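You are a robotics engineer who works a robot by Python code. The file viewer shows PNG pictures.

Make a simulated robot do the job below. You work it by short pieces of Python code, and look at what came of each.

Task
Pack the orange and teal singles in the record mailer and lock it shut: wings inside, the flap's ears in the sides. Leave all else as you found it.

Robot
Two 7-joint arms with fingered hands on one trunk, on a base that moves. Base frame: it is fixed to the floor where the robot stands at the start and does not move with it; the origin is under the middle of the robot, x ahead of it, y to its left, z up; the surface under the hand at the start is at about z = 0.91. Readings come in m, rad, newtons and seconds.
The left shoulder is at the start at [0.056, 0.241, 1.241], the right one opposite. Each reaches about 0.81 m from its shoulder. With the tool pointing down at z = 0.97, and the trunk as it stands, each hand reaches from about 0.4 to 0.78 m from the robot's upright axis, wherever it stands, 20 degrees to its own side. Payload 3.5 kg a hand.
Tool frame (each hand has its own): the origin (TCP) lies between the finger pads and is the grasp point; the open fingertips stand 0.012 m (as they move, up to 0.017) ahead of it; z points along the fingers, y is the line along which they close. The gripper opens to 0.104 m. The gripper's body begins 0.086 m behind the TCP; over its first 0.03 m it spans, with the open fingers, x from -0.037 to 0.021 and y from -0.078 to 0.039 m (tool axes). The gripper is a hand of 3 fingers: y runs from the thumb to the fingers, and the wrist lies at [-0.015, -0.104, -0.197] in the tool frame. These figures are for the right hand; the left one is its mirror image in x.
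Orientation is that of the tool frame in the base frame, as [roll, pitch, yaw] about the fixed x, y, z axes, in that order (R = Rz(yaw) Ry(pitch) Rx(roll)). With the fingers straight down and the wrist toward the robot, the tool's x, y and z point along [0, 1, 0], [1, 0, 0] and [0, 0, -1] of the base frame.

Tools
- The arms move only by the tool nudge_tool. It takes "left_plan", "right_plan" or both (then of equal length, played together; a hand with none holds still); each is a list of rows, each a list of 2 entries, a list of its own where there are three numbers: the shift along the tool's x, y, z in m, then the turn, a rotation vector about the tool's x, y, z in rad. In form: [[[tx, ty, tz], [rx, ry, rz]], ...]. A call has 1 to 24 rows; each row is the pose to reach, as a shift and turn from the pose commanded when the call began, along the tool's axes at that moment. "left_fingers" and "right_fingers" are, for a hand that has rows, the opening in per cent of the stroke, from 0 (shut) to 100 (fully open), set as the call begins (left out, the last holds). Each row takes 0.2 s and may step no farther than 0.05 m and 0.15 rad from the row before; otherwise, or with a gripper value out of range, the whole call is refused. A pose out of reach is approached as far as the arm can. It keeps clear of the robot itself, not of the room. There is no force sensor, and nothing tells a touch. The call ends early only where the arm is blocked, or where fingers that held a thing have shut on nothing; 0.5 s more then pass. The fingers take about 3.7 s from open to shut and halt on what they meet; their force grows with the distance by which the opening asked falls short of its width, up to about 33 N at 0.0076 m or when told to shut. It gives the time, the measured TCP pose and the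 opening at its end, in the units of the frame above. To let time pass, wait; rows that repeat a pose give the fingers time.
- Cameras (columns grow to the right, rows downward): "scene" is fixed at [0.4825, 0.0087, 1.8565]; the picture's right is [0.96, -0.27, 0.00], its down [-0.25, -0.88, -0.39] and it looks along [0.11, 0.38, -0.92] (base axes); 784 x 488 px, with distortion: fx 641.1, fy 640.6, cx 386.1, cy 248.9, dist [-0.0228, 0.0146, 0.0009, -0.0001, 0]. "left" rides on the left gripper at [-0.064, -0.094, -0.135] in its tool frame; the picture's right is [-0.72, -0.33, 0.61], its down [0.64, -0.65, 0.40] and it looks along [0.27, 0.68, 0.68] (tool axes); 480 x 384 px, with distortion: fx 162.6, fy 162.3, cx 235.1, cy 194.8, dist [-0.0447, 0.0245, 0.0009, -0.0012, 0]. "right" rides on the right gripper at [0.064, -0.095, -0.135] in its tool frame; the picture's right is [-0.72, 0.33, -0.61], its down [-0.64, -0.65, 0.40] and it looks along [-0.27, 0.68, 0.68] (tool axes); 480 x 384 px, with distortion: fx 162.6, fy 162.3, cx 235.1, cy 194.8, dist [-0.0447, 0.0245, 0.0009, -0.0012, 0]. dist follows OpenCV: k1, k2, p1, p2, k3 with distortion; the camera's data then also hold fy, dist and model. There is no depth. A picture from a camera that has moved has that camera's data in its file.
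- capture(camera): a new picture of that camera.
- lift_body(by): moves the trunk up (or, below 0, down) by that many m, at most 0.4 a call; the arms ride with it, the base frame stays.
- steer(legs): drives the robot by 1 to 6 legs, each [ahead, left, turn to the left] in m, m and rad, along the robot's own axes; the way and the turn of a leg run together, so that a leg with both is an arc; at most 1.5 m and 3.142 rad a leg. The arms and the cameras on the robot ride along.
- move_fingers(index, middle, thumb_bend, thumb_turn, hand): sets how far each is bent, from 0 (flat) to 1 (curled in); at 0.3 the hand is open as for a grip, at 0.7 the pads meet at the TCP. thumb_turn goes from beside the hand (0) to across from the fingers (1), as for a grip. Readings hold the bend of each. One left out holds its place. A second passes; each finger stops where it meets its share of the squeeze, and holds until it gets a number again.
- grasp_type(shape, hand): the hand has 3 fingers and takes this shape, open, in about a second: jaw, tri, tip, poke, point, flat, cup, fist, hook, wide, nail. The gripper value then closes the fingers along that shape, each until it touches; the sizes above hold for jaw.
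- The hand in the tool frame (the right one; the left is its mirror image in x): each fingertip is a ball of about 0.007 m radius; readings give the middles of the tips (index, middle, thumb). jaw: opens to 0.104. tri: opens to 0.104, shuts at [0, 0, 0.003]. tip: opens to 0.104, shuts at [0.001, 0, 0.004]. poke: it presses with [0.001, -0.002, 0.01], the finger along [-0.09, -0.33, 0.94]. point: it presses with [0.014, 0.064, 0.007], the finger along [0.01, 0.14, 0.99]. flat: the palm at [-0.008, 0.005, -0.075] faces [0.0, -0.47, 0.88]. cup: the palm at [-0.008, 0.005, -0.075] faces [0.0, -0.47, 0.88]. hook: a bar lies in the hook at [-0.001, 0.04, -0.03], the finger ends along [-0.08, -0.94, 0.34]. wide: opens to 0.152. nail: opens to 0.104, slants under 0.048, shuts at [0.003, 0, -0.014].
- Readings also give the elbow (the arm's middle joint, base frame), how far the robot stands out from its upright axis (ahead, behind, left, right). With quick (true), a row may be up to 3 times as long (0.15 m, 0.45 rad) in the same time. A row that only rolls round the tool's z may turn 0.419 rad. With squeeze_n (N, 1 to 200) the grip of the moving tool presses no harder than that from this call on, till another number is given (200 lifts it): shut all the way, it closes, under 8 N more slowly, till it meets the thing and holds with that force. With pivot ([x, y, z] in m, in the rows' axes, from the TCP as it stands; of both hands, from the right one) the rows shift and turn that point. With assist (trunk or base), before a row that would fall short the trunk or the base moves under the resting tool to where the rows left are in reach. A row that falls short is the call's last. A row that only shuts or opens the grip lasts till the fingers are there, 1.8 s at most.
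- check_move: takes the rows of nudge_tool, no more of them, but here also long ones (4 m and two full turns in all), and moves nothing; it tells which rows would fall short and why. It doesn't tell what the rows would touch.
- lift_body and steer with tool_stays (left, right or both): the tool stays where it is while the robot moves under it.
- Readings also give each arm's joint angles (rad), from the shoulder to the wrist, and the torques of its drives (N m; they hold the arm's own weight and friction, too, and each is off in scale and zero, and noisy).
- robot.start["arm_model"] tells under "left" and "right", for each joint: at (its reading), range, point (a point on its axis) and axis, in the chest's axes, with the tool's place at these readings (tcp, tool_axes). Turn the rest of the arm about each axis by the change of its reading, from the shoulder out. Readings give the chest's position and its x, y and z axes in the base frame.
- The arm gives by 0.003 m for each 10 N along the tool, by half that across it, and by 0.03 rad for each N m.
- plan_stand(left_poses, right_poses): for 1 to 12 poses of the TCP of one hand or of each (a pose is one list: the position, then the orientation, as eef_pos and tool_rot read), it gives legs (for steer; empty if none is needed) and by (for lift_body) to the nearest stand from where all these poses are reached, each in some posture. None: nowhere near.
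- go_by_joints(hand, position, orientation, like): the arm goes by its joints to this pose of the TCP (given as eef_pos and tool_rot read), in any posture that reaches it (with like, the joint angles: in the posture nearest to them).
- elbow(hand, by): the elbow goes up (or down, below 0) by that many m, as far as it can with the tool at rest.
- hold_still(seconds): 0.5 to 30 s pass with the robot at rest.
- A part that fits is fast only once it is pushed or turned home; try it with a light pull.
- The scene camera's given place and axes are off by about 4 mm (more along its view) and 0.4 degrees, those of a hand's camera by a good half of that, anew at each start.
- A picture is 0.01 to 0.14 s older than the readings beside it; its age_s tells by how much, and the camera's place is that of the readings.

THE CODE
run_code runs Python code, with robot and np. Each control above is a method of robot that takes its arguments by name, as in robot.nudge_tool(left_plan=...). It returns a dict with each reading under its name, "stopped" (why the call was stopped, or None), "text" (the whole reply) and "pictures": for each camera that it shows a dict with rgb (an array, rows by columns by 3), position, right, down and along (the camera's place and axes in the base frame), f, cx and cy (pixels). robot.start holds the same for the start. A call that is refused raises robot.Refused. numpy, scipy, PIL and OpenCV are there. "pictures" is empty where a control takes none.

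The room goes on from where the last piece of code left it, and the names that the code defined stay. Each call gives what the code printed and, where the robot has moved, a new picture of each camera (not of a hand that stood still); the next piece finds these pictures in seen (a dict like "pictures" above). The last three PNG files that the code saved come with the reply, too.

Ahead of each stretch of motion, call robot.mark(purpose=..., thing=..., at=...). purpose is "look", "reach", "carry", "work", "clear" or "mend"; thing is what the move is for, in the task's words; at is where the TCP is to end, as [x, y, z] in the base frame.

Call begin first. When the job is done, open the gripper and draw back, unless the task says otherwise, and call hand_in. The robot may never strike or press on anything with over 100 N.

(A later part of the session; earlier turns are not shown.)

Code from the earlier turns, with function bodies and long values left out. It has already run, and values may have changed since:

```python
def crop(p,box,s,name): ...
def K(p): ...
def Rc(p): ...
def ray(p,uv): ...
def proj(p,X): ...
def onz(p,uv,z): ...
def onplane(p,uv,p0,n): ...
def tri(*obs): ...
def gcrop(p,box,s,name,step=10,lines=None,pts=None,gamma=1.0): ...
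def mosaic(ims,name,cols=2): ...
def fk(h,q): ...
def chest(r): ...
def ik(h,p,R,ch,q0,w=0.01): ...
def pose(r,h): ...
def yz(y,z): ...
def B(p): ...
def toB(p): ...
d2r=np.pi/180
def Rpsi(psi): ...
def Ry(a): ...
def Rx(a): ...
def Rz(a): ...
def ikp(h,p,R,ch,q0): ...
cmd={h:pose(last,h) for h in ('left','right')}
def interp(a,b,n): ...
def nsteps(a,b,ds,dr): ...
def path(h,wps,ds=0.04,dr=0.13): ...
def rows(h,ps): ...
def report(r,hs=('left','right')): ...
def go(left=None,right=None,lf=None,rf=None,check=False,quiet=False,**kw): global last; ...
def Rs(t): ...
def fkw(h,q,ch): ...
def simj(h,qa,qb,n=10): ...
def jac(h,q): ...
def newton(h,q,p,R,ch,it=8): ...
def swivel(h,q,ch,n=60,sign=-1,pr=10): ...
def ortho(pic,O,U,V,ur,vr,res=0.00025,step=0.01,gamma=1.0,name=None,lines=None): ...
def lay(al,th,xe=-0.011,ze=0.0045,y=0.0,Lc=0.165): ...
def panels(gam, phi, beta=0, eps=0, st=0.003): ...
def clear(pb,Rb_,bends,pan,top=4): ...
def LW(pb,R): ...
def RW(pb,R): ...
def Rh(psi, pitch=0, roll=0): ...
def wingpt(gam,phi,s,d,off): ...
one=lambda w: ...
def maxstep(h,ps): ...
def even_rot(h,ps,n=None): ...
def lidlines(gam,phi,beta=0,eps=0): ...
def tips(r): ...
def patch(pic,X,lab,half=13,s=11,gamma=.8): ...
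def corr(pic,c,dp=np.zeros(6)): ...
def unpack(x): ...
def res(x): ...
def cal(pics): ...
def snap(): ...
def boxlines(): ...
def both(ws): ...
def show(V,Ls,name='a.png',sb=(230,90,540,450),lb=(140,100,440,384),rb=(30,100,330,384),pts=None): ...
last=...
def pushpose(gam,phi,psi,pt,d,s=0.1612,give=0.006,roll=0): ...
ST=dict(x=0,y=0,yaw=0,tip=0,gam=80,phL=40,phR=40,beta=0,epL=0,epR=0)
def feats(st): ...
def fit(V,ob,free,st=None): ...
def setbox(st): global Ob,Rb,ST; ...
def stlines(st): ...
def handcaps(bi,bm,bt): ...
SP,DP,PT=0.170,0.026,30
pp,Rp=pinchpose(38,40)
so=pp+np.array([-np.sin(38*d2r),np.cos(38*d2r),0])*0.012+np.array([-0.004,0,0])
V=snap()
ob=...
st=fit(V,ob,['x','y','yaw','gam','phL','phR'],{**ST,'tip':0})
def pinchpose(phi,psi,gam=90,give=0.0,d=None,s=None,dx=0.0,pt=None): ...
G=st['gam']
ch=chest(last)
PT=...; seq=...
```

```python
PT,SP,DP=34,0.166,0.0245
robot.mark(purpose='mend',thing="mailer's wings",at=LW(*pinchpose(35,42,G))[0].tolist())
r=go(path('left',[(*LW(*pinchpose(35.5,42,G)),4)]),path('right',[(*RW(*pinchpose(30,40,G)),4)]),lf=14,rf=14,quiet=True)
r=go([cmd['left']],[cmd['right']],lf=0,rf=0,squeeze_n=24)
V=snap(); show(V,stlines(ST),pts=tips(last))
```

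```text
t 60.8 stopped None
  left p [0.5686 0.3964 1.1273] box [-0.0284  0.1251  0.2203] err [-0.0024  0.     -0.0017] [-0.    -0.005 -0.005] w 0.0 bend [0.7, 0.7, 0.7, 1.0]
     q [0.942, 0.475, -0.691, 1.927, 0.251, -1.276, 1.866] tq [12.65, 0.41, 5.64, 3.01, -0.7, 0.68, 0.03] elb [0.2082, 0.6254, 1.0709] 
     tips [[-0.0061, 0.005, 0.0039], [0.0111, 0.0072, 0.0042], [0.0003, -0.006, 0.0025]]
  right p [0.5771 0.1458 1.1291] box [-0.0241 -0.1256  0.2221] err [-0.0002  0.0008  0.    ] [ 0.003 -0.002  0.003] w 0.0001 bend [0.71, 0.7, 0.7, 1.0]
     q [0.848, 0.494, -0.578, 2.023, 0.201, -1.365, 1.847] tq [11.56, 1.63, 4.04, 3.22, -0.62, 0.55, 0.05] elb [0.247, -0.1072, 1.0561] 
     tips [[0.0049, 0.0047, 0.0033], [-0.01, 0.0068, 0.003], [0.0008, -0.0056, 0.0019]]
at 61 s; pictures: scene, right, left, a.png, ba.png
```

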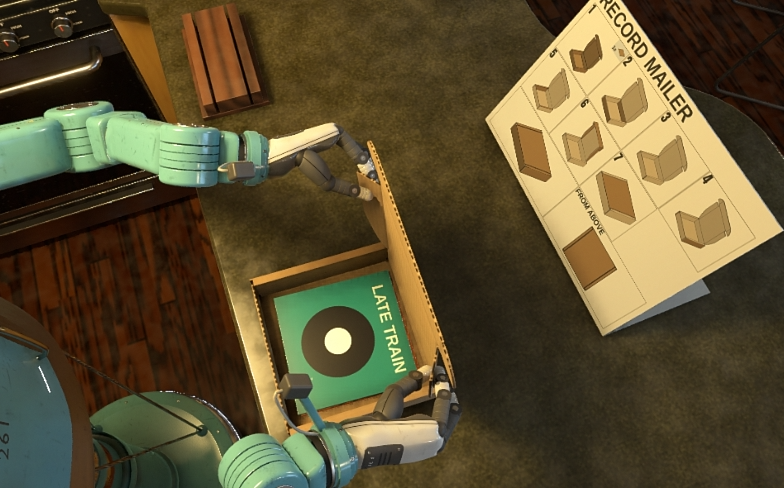

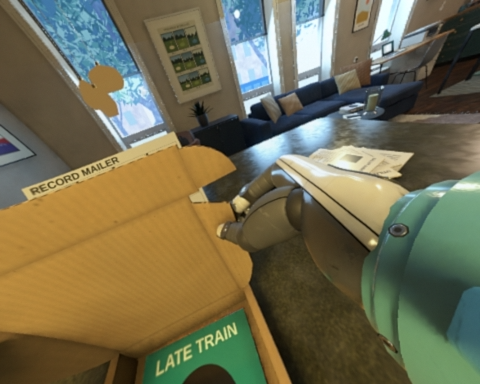

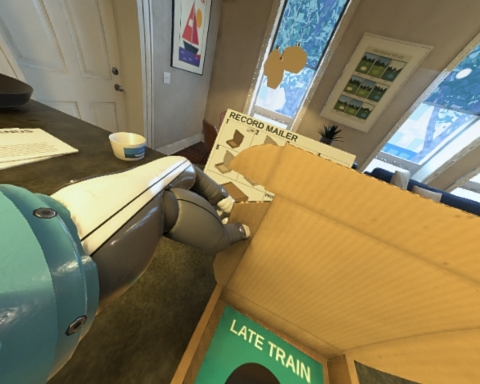

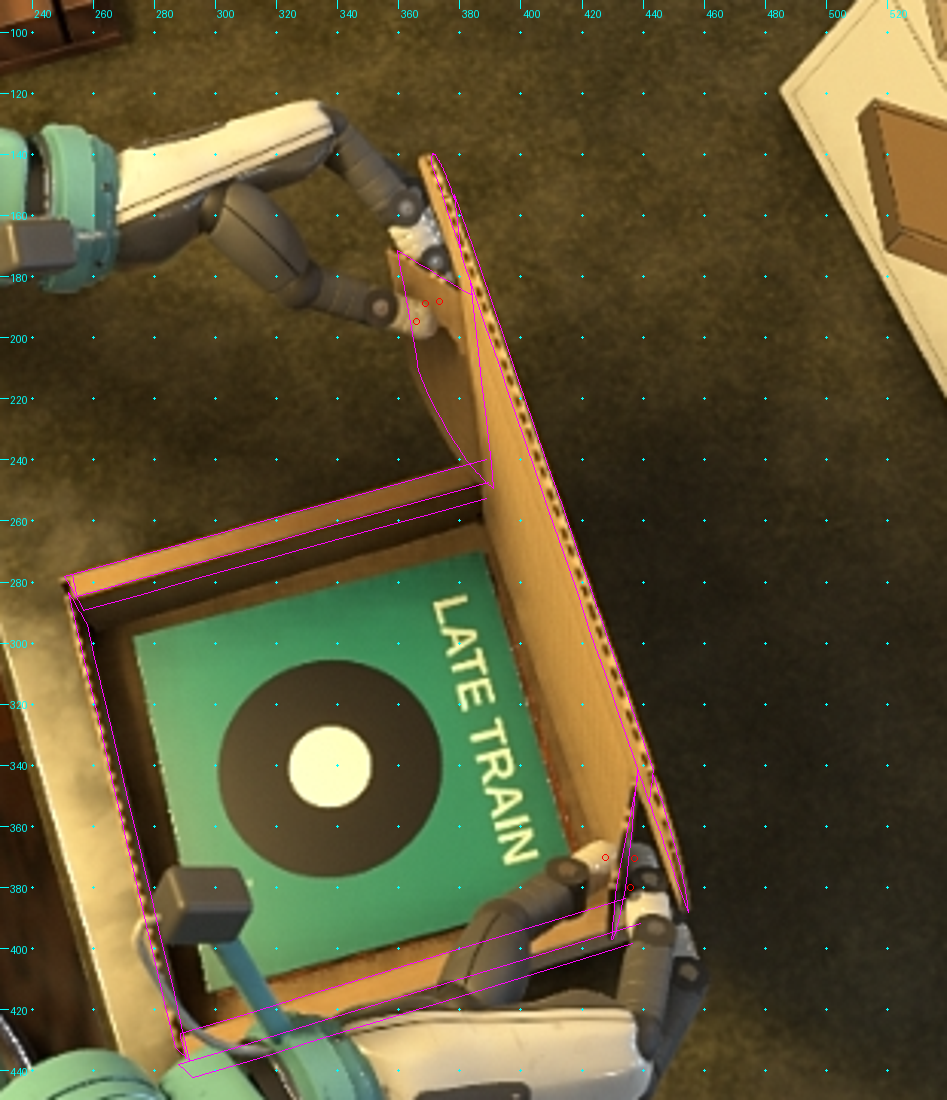

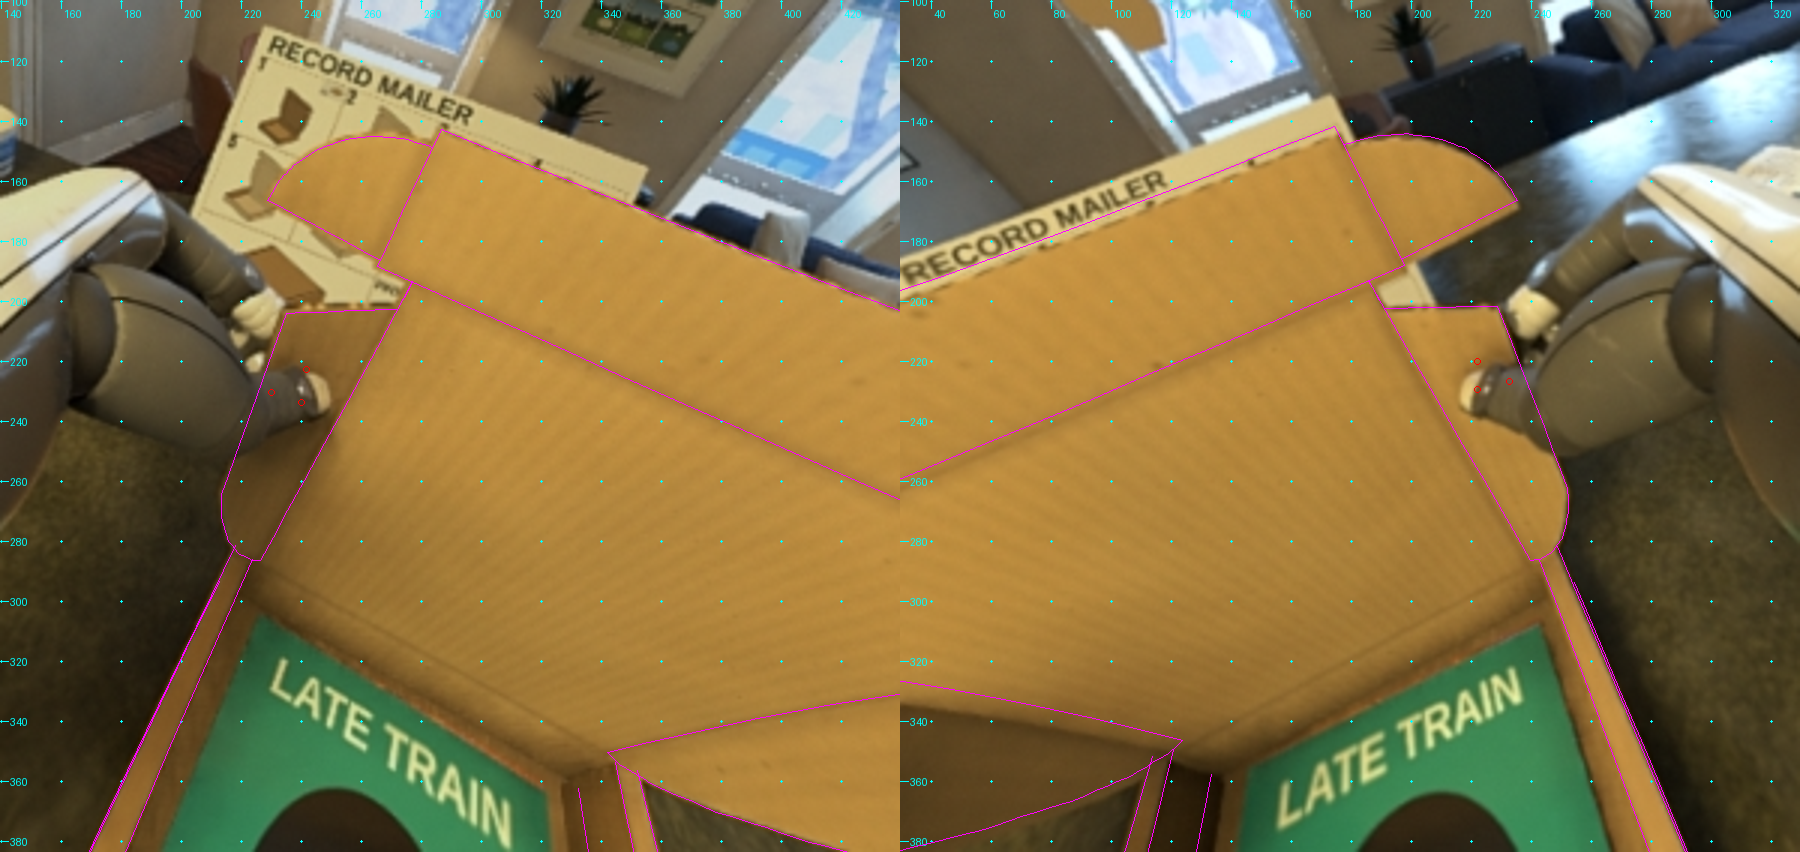

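```python
robot.mark(purpose='work',thing="mailer's wings",at=LW(*pinchpose(90,68,G))[0].tolist())
ws=[(*pinchpose(a,b,G,g,d=d),1) for a,b,g,d in [(39,47,.0005,.0248),(46,53,.001,.025),(53,59,.002,.025),(61,63,.003,.0245),(69,66,.004,.024),(77,68,.005,.023),(84,68,.0055,.0225),(90,68,.006,.022)]]
r=go(*both(ws)); print(toB(np.array(tips(last))))
V=snap(); show(V,lidlines(G,88)+boxlines(),pts=tips(last))
```

```text
t 62.9 stopped None
  left p [0.5642 0.3765 1.1286] box [-0.0331  0.1053  0.2216] err [0.0009 0.0072 0.    ] [-0.002  0.006  0.021] w 0.0 bend [0.68, 0.7, 0.71, 1.0]
     q [1.0, 0.178, -0.841, 1.847, -0.241, -1.768, 2.168] tq [13.56, -10.24, 0.15, 6.36, 1.64, 3.11, -0.18] elb [0.2393, 0.5365, 1.0669] 
     tips [[-0.007, 0.0079, 0.0056], [0.0101, 0.0078, 0.0024], [-0.0005, -0.0045, 0.0022]]
  right p [0.5666 0.1652 1.1299] box [-0.0343 -0.106   0.2229] err [ 0.     -0.0079  0.0013] [-0.005  0.002 -0.024] w 0.0001 bend [0.68, 0.71, 0.7, 1.0]
     q [0.942, 0.18, -0.78, 1.908, -0.354, -1.862, 2.133] tq [12.09, -8.87, -1.4, 6.24, 1.85, 3.17, -0.18] elb [0.2737, -0.0106, 1.0519] 
     tips [[0.0047, 0.0084, 0.005], [-0.0104, 0.0063, 0.0032], [0.0026, -0.0056, 0.0015]]
[[-0.0224  0.1096  0.2247]
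 [-0.0333  0.1139  0.2119]
 [-0.0327  0.1003  0.2208]
 [-0.025  -0.1115  0.2245]
 [-0.0345 -0.1131  0.2125]
 [-0.0338 -0.0998  0.2242]]
at 63 s; pictures: scene, right, left, a.png, ba.png
```

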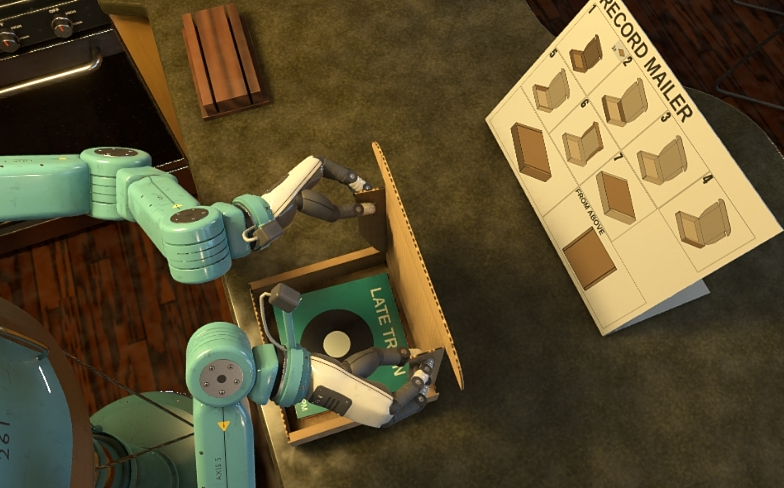

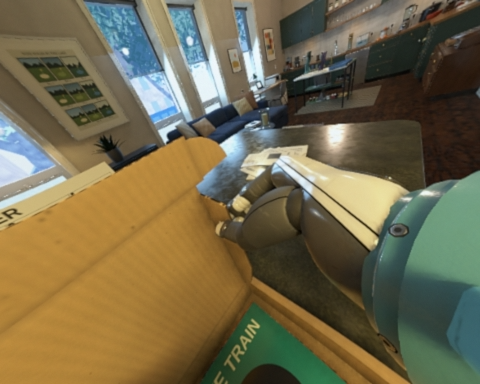

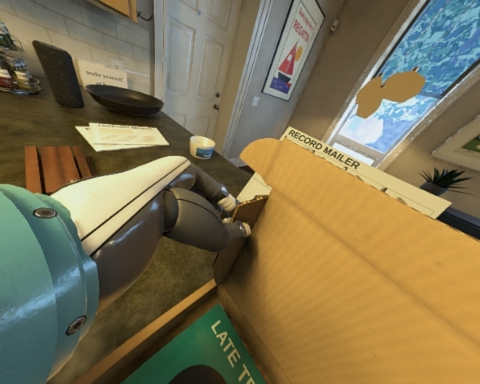

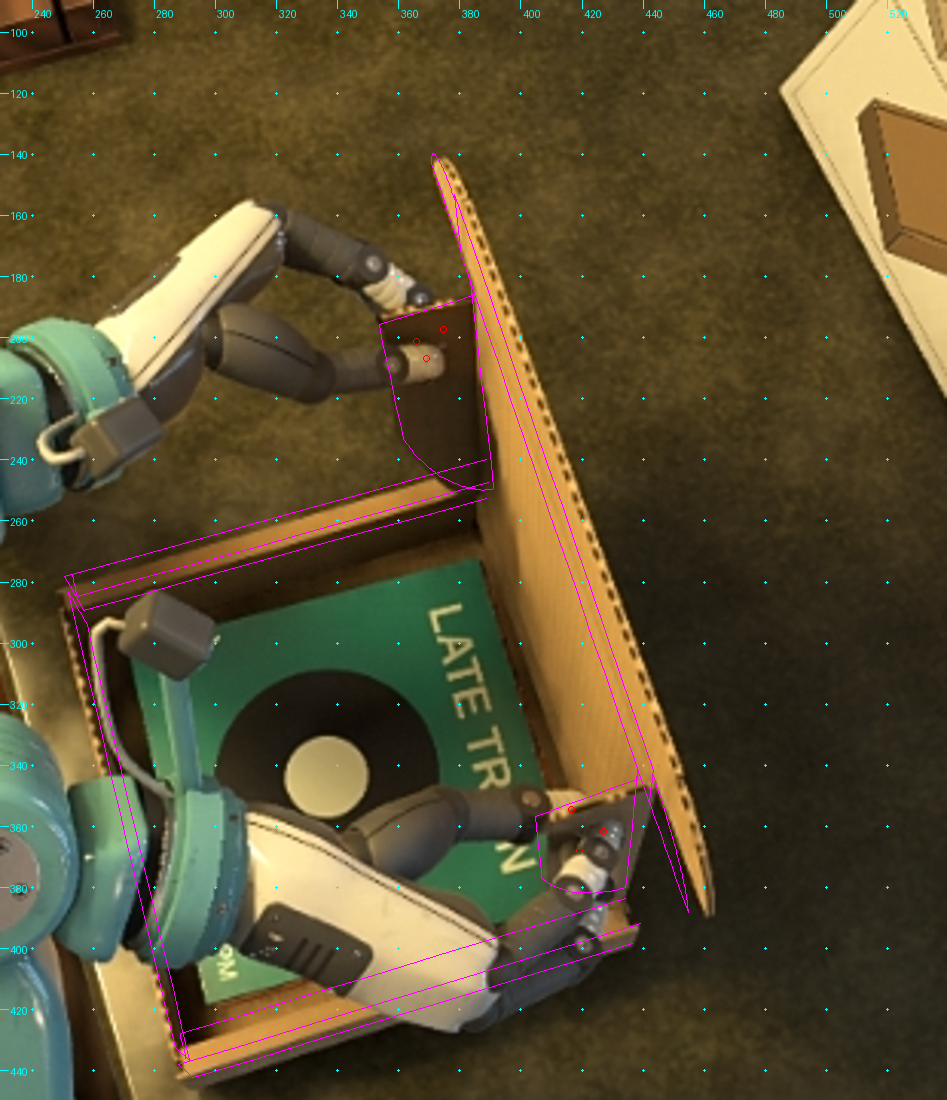

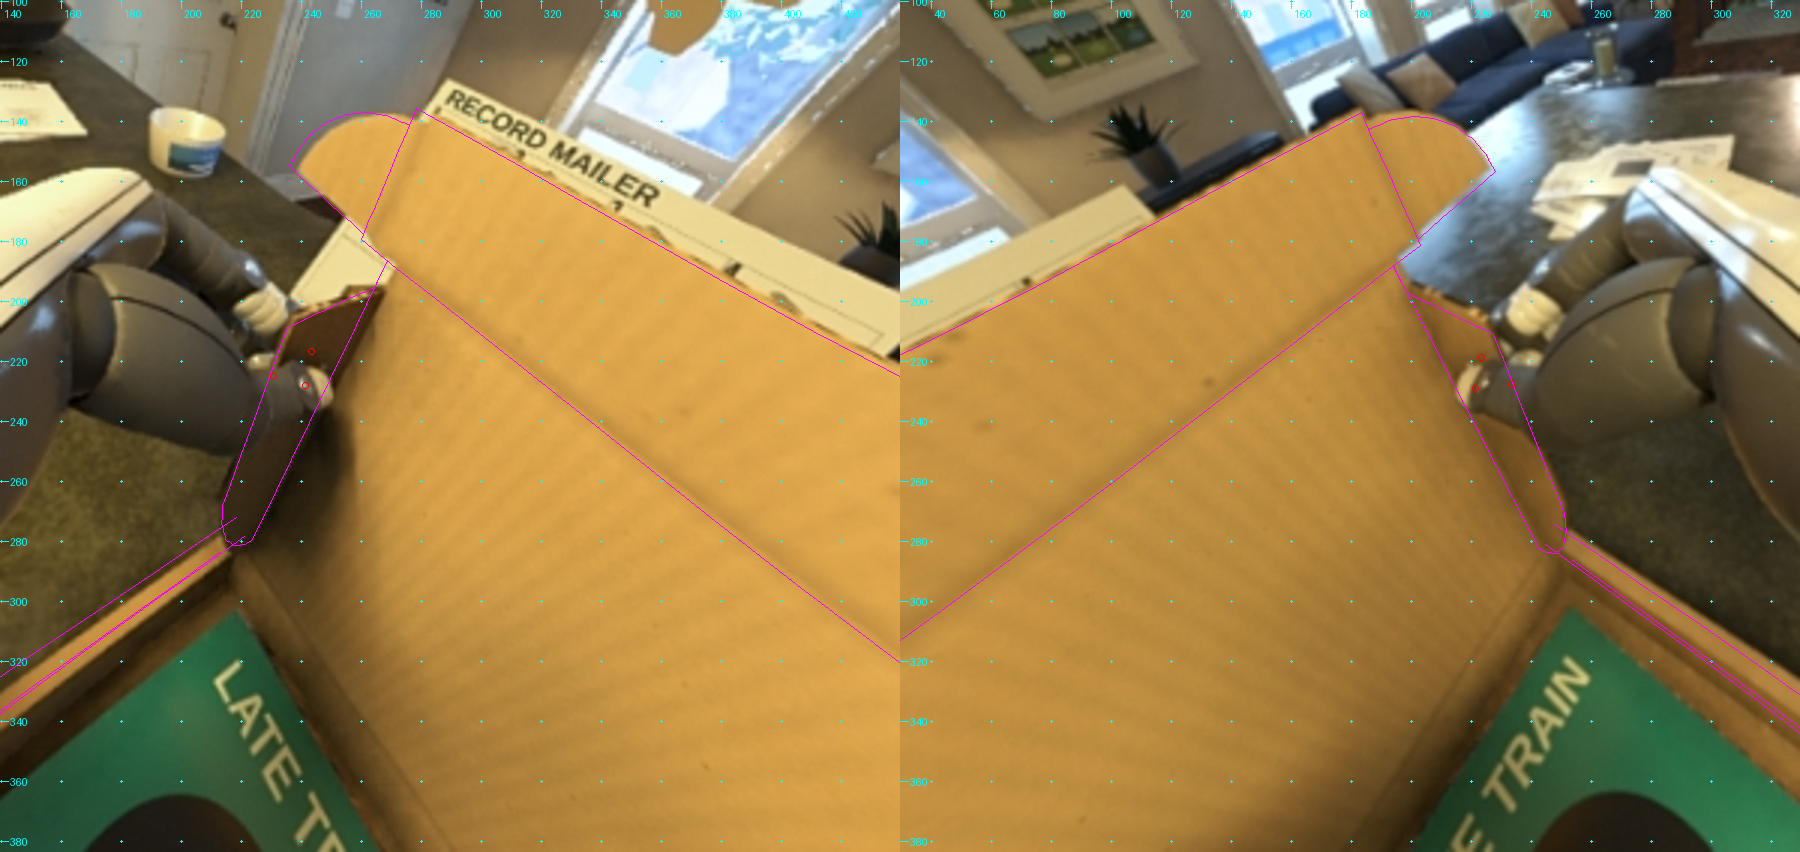

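```python
def lowerpose(gam,phi=94,psi=68,give=.007,d=.022,s=.165,ghand=None,dx=0.0):
    R=Ry((gam if ghand is None else ghand)-90)@Rh(psi,PT)
    return wingpt(gam,phi,s,d,0)-R@np.array([0.001,0.0005,.0035])-np.array([-dx,give,0]),R
robot.mark(purpose='work',thing="mailer's lid",at=LW(*lowerpose(30))[0].tolist())
ws=[(*lowerpose(g,p),1) for g,p in [(84,92),(80,94),(75,94),(70,94),(65,94),(60,94),(55,94),(51,94)]]
r=go(*both(ws)); print(toB(np.array(tips(last))))
V=snap(); show(V,lidlines(51,88)+boxlines(),pts=tips(last),sb=(170,130,480,470))
```

```text
t 65.2 stopped None
  left p [0.4682 0.371  1.0788] box [-0.1292  0.1014  0.1718] err [-0.0034  0.0058  0.0025] [-0.005 -0.011  0.025] w 0.0 bend [0.67, 0.7, 0.72, 1.0]
     q [0.649, 0.384, -1.223, 1.972, -1.107, -1.56, 2.789] tq [5.63, -6.37, -2.04, 3.89, 0.84, 3.62, -0.39] elb [0.1458, 0.5866, 0.9949] 
     tips [[-0.0077, 0.0086, 0.0049], [0.0102, 0.0065, 0.0036], [-0.0022, -0.0051, 0.0017]]
  right p [0.4751 0.1648 1.0786] box [-0.1258 -0.1049  0.1716] err [ 0.0003 -0.0093  0.0023] [ 0.002 -0.004 -0.032] w 0.0001 bend [0.67, 0.7, 0.72, 1.0]
     q [0.569, 0.358, -1.148, 1.986, -1.187, -1.625, 2.719] tq [7.89, -6.83, -2.63, 5.97, 0.02, 4.7, -0.23] elb [0.1827, -0.0637, 0.9817] 
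     tips [[0.0051, 0.0088, 0.0054], [-0.0094, 0.0065, 0.0024], [0.003, -0.0048, 0.002]]
[[-0.1232  0.1064  0.1816]
 [-0.1228  0.1086  0.1636]
 [-0.1292  0.0957  0.1728]
 [-0.1189 -0.1105  0.1789]
 [-0.1207 -0.1123  0.1641]
 [-0.1254 -0.0992  0.1735]]
at 65 s; pictures: scene, right, left, a.png, ba.png
```

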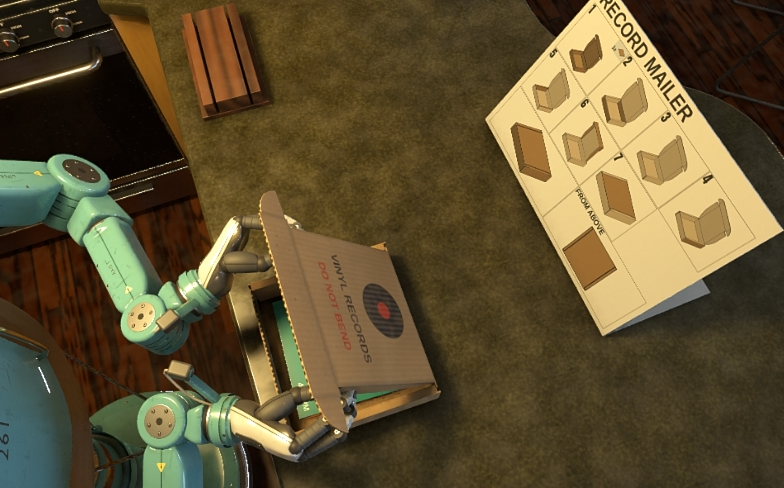

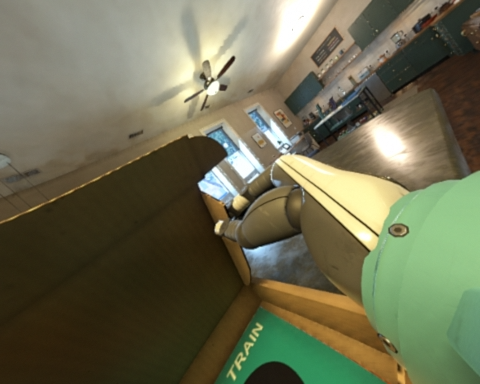

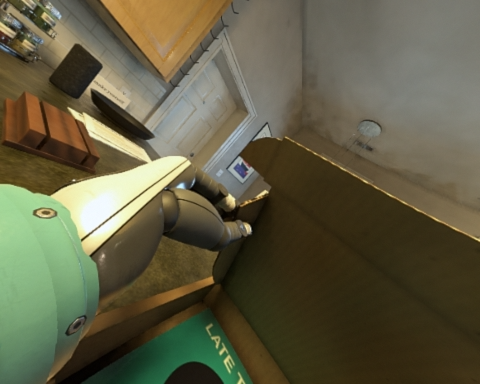

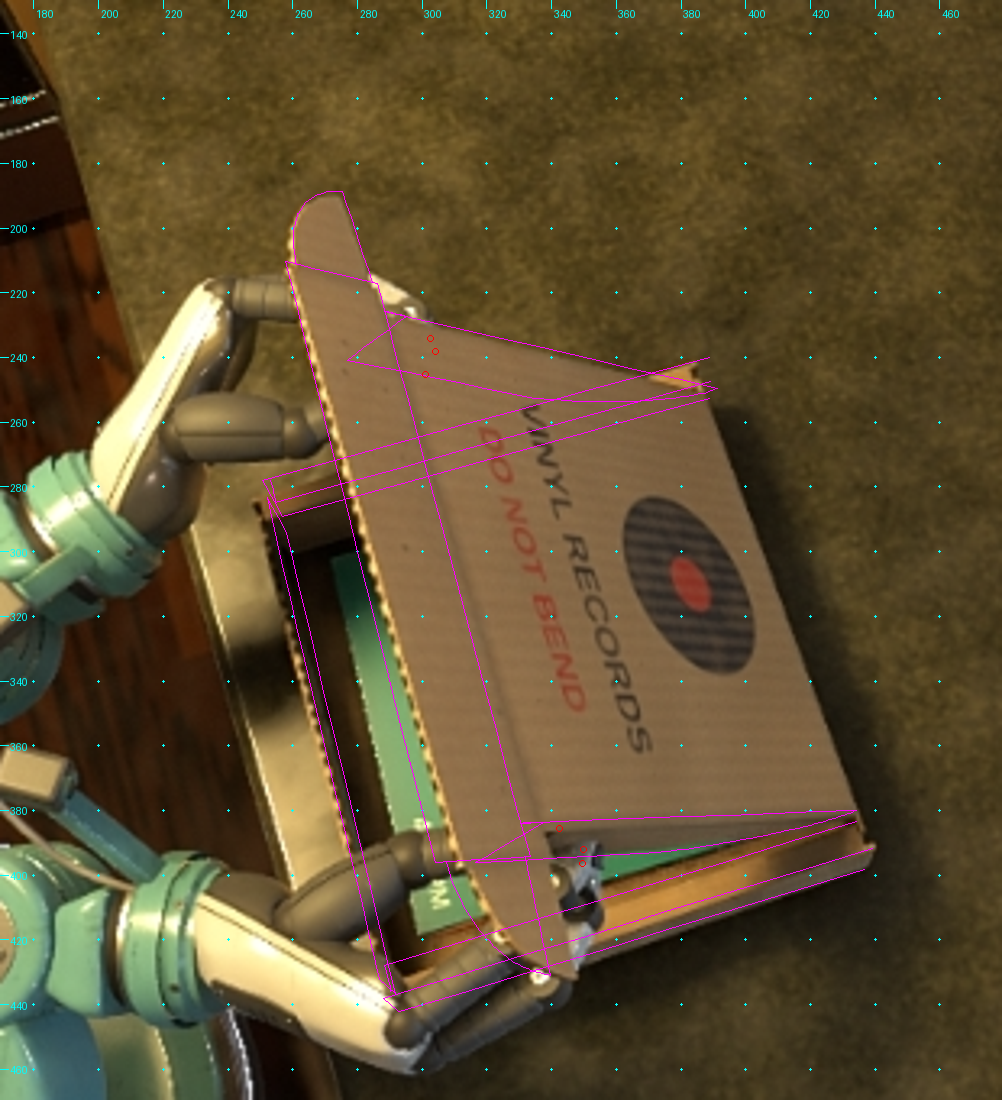

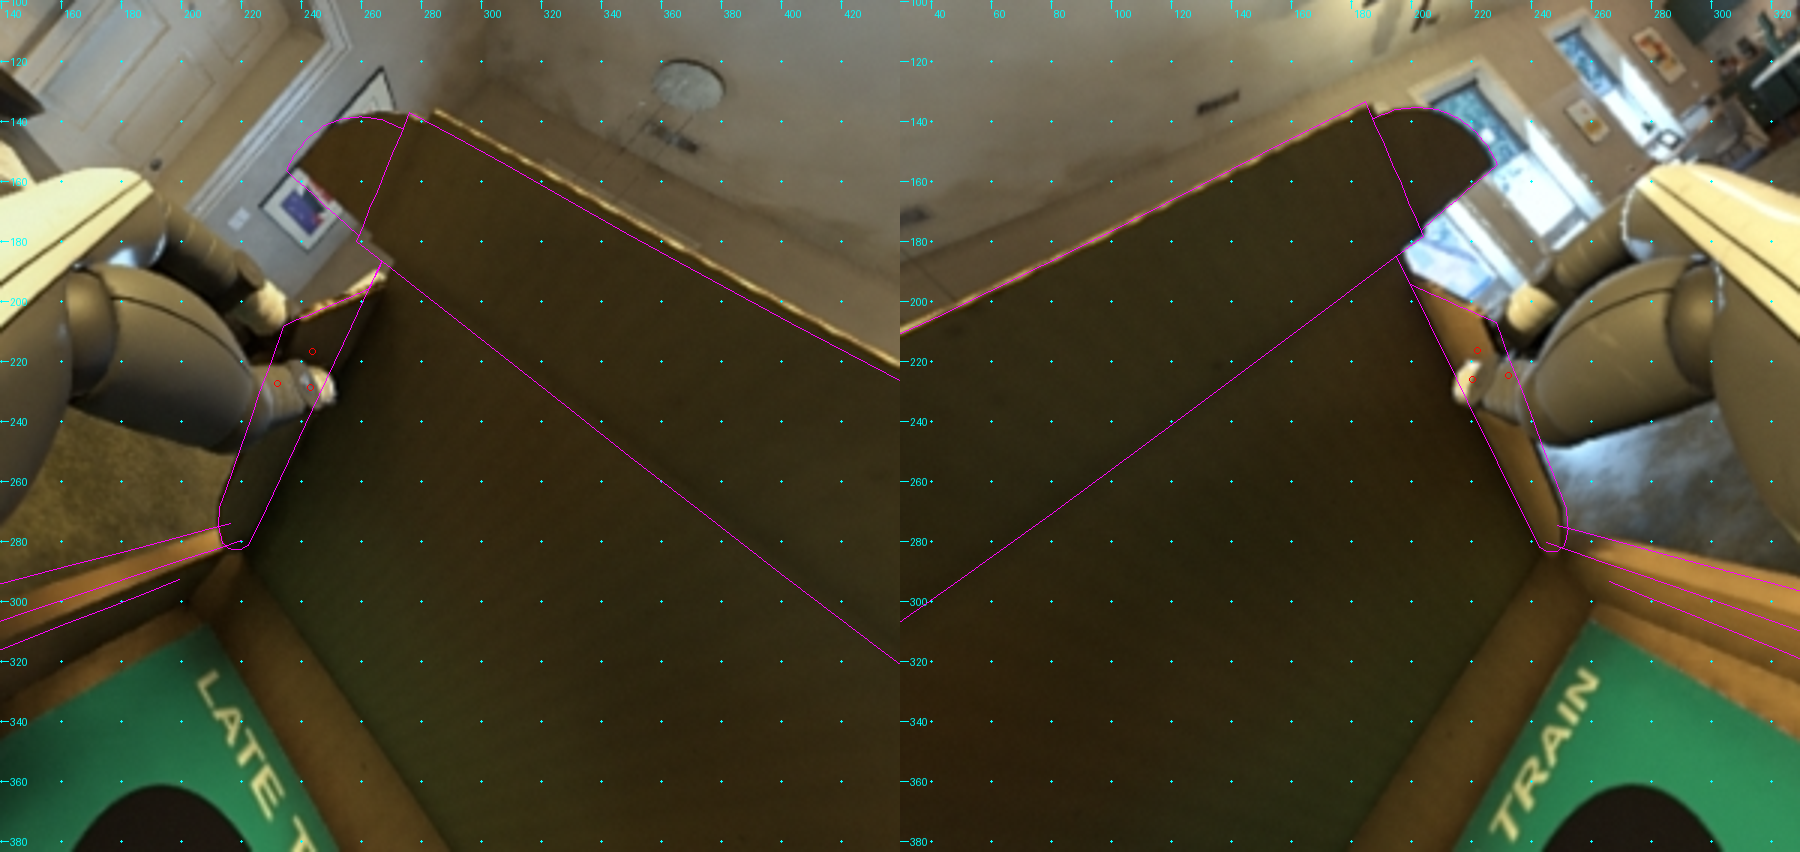

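```python
steps=[(47,48,94,.007),(43,46,94,.007),(39,45,94,.007),(35,45,94,.007),(31,45,94,.007),(28,46,94,.007),(25,47,93,.006),(24,47,90,.003),(24,47,87,.001)]
ws=[(*lowerpose(g,p,give=gv,ghand=gh,s=.1655),1) for g,gh,p,gv in steps]
print([c for c in clear(*ws[-1][:2],(.7,.7,.7),panels(24,87),12)])
print([c for c in clear(*ws[-1][:2],(.6,.6,.6),panels(24,87),6)])
pl,pr=both(ws)
c=robot.check_move(left_plan=rows('left',pl),right_plan=rows('right',pr)); print(c['text'])
ok='every row' in c['text'] and min(c_[0] for c_ in clear(*ws[-1][:2],(.7,.7,.7),panels(24,87),20) if c_[2]!='wing')>4
if ok:
    r=go(pl,pr); print(toB(np.array(tips(last))))
    V=snap(); show(V,lidlines(24,87)+boxlines(),pts=tips(last),sb=(150,170,460,480))
```

```text
[(-4.6, 'indexD', 'wing'), (-1.8, 'middleD', 'wing'), (0.2, 'thD', 'wing'), (6.6, 'indexD', 'lid'), (6.7, 'thP', 'wing'), (9.4, 'indexM', 'wing'), (15.1, 'indexM', 'lid'), (15.2, 'thD', 'lid'), (16.6, 'indexP', 'ear'), (17.8, 'thC', 'wing'), (18.9, 'middleM', 'wing'), (19.3, 'indexM', 'ear')]
[(7.7, 'indexD', 'wing'), (10.4, 'middleD', 'wing'), (12.1, 'indexD', 'lid'), (12.4, 'thD', 'wing'), (14.6, 'thP', 'wing'), (15.4, 'indexP', 'ear')]
every row is in reach
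left fingertips at the last pose, as now bent (base frame): [[0.438, 0.378, 1.018], [0.439, 0.38, 1.001], [0.432, 0.367, 1.01]]
right fingertips at the last pose, as now bent (base frame): [[0.442, 0.159, 1.017], [0.442, 0.157, 1.001], [0.436, 0.17, 1.011]]
t 67.5 stopped None
  left p [0.431  0.3735 1.013 ] box [-0.1663  0.1045  0.106 ] err [-0.0012  0.0002  0.0041] [-0.007 -0.013  0.012] w 0.0 bend [0.69, 0.71, 0.7, 1.0]
     q [0.398, 0.372, -1.169, 1.833, -1.41, -1.449, 3.012] tq [3.58, -0.92, 1.15, 3.02, 0.14, 0.7, -0.32] elb [0.0812, 0.5784, 0.964] 
     tips [[-0.0069, 0.008, 0.0043], [0.0116, 0.0064, 0.0029], [-0.0014, -0.0063, 0.0021]]
  right p [0.4352 0.1625 1.0113] box [-0.1657 -0.1065  0.1043] err [-0.0005 -0.0023  0.0024] [ 0.007 -0.01  -0.006] w 0.0001 bend [0.68, 0.7, 0.72, 1.0]
     q [0.436, 0.387, -1.246, 1.843, -1.389, -1.637, 2.986] tq [6.0, -1.18, 0.76, 4.44, -0.25, 1.45, -0.22] elb [0.1432, -0.0716, 0.9685] 
     tips [[0.0058, 0.0082, 0.0055], [-0.0094, 0.0065, 0.0024], [0.0011, -0.0049, 0.0024]]
[[-0.1616  0.1093  0.1152]
 [-0.1597  0.112   0.0969]
 [-0.1663  0.0977  0.106 ]
 [-0.1594 -0.1113  0.1126]
 [-0.1599 -0.1138  0.0972]
 [-0.1649 -0.101   0.1044]]
at 68 s; pictures: scene, right, left, a.png, ba.png
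```

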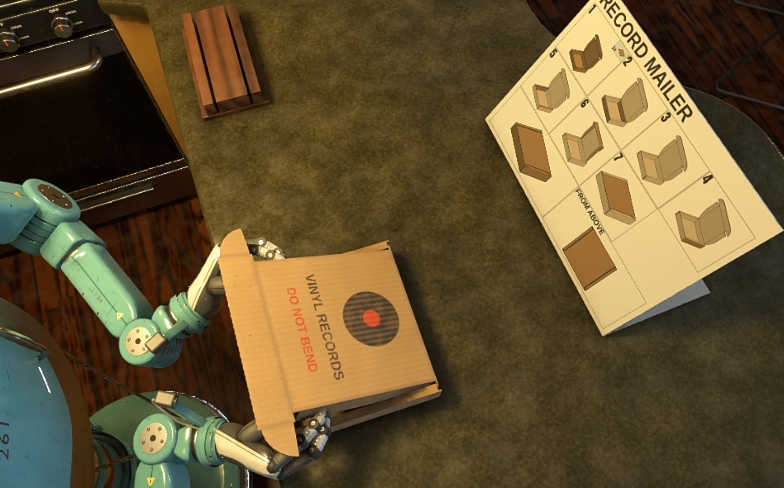

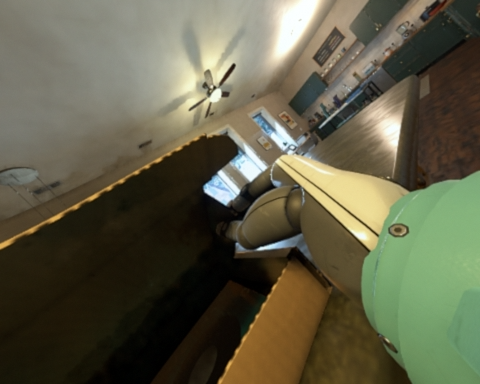

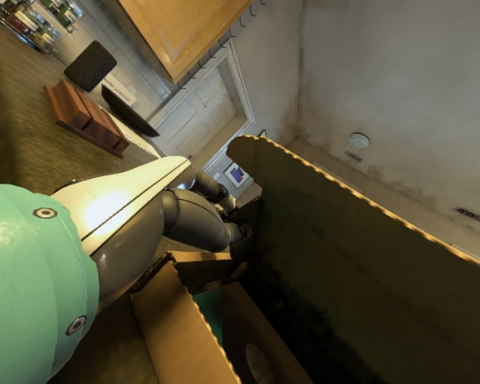

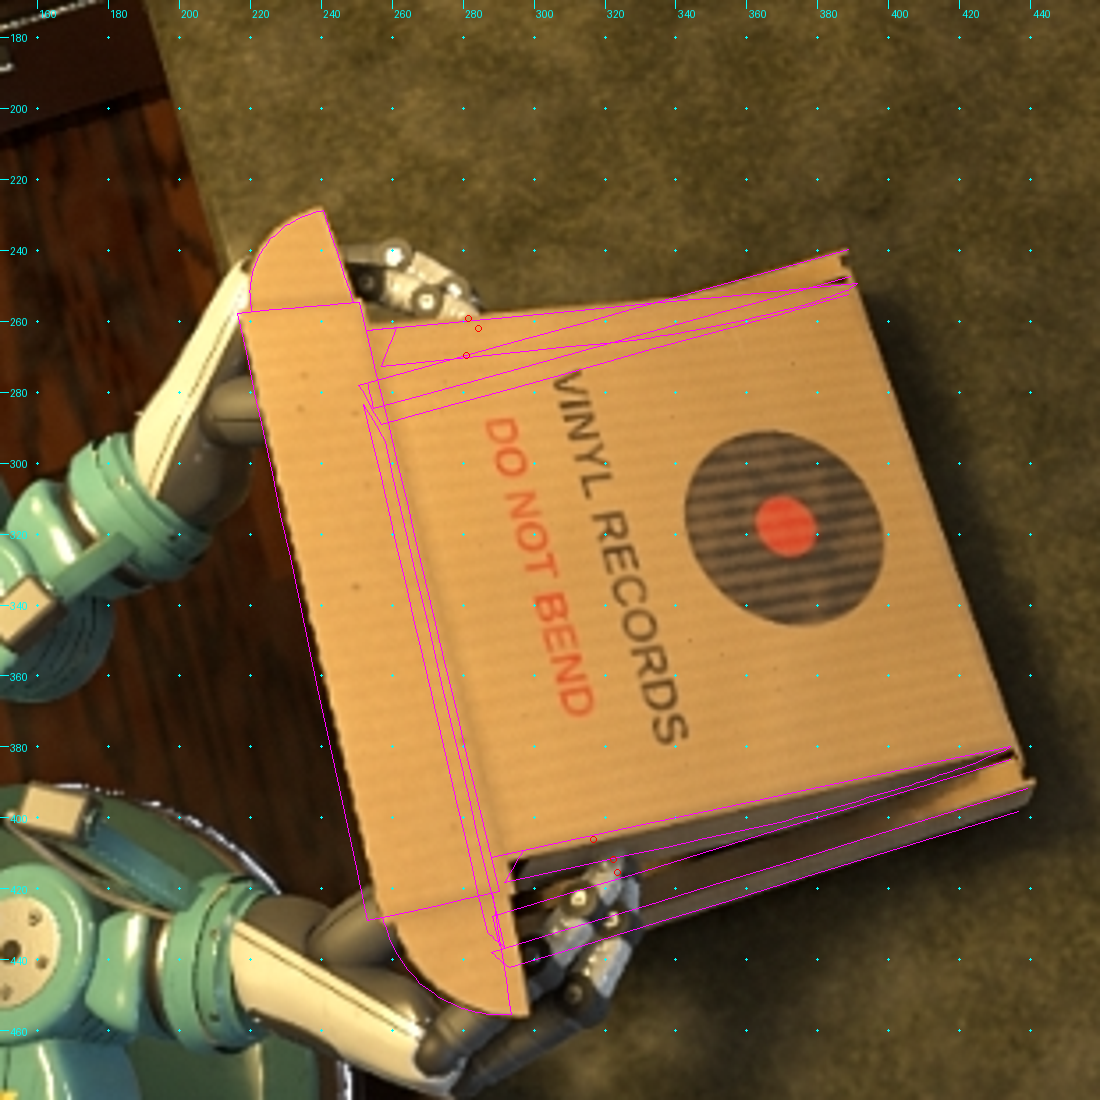

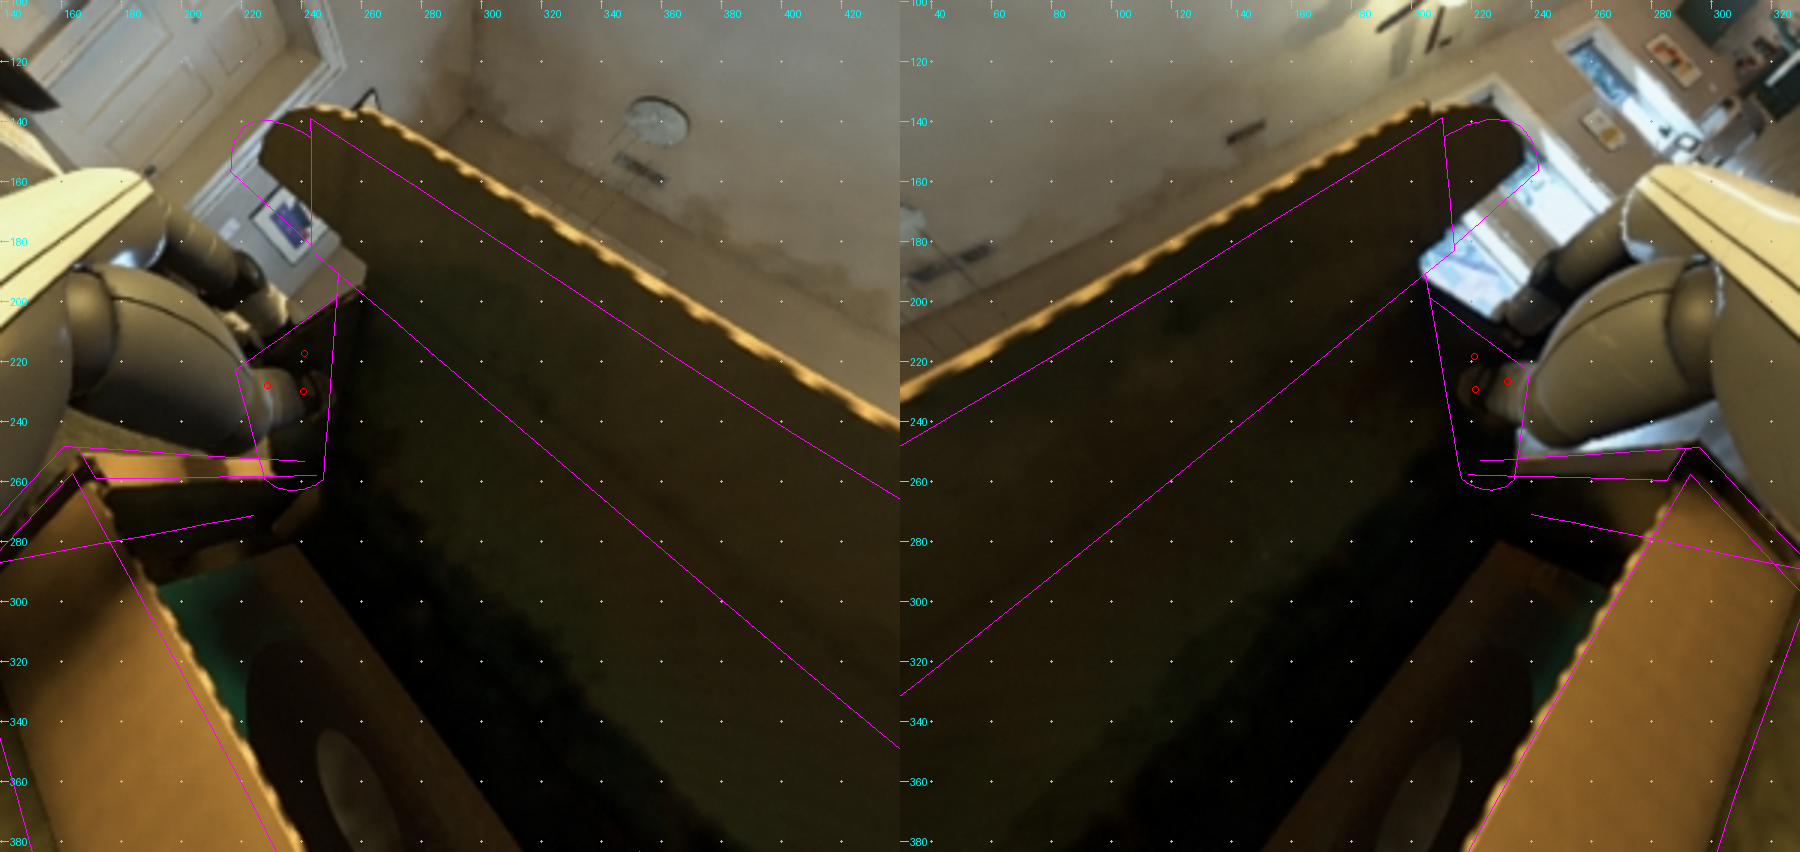

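```python
p0,R0h=lowerpose(24,87,give=.001,ghand=47,s=.1655)
Rn=Rh(50,0)
mid=interp((p0,R0h),(p0,Rn),4)
robot.mark(purpose='clear',thing="mailer's wings",at=B([-0.245,0.175,0.112]).tolist())
ws=[(p0+[0,0.001,0.002],R0h,3),(np.array([-0.19,0.106,0.106]),mid[0][1],2),(np.array([-0.222,0.118,0.108]),mid[1][1],2),(np.array([-0.245,0.175,0.112]),Rn,3)]
for w in ws: print(clear(w[0],w[1],(.62,.62,.62),panels(26,87),3))
r=go(*both(ws),lf=20,rf=20)
V=snap(); show(V,lidlines(26,87)+boxlines(),pts=tips(last),sb=(150,170,460,480),lb=(160,60,480,384),rb=(0,60,320,384))
```

```text
[(6.0, 'indexD', 'wing'), (8.9, 'middleD', 'wing'), (9.2, 'thD', 'wing')]
[(5.8, 'indexD', 'wing'), (7.7, 'middleD', 'wing'), (8.7, 'thD', 'wing')]
[(20.4, 'thD', 'wing'), (20.5, 'indexD', 'wing'), (20.8, 'middleD', 'wing')]
[(44.2, 'indexD', 'ear'), (51.8, 'thD', 'ear'), (53.9, 'indexM', 'ear')]
t 70.9 stopped None
  left p [0.3508 0.4412 1.0175] box [-0.2454  0.1736  0.1105] err [-0.0004 -0.0015 -0.0015] [ 0.     0.002 -0.006] w 0.0202 bend [0.62, 0.62, 0.62, 1.0]
     q [-0.279, 0.703, -0.503, 2.372, -1.114, -0.691, 3.014] tq [0.58, 3.43, 3.17, 4.81, -0.73, 0.14, -0.04] elb [-0.084, 0.6663, 1.0057] 
     tips [[-0.0062, 0.0167, 0.004], [0.012, 0.0177, 0.0035], [0.0004, -0.0183, 0.0026]]
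  right p [0.3572 0.0927 1.0197] box [-0.2449 -0.175   0.1127] err [ 0.0001 -0.      0.0007] [0.003 0.001 0.008] w 0.0219 bend [0.62, 0.62, 0.62, 1.0]
     q [-0.367, 0.654, -0.532, 2.423, -1.239, -0.82, 3.014] tq [0.8, 2.5, 1.39, 5.19, -0.79, 0.06, 0.02] elb [-0.0429, -0.1715, 1.0066] 
     tips [[0.0056, 0.0175, 0.0043], [-0.0112, 0.0165, 0.0047], [-0.0004, -0.0179, 0.0028]]
at 71 s; pictures: scene, right, left, a.png, ba.png
```

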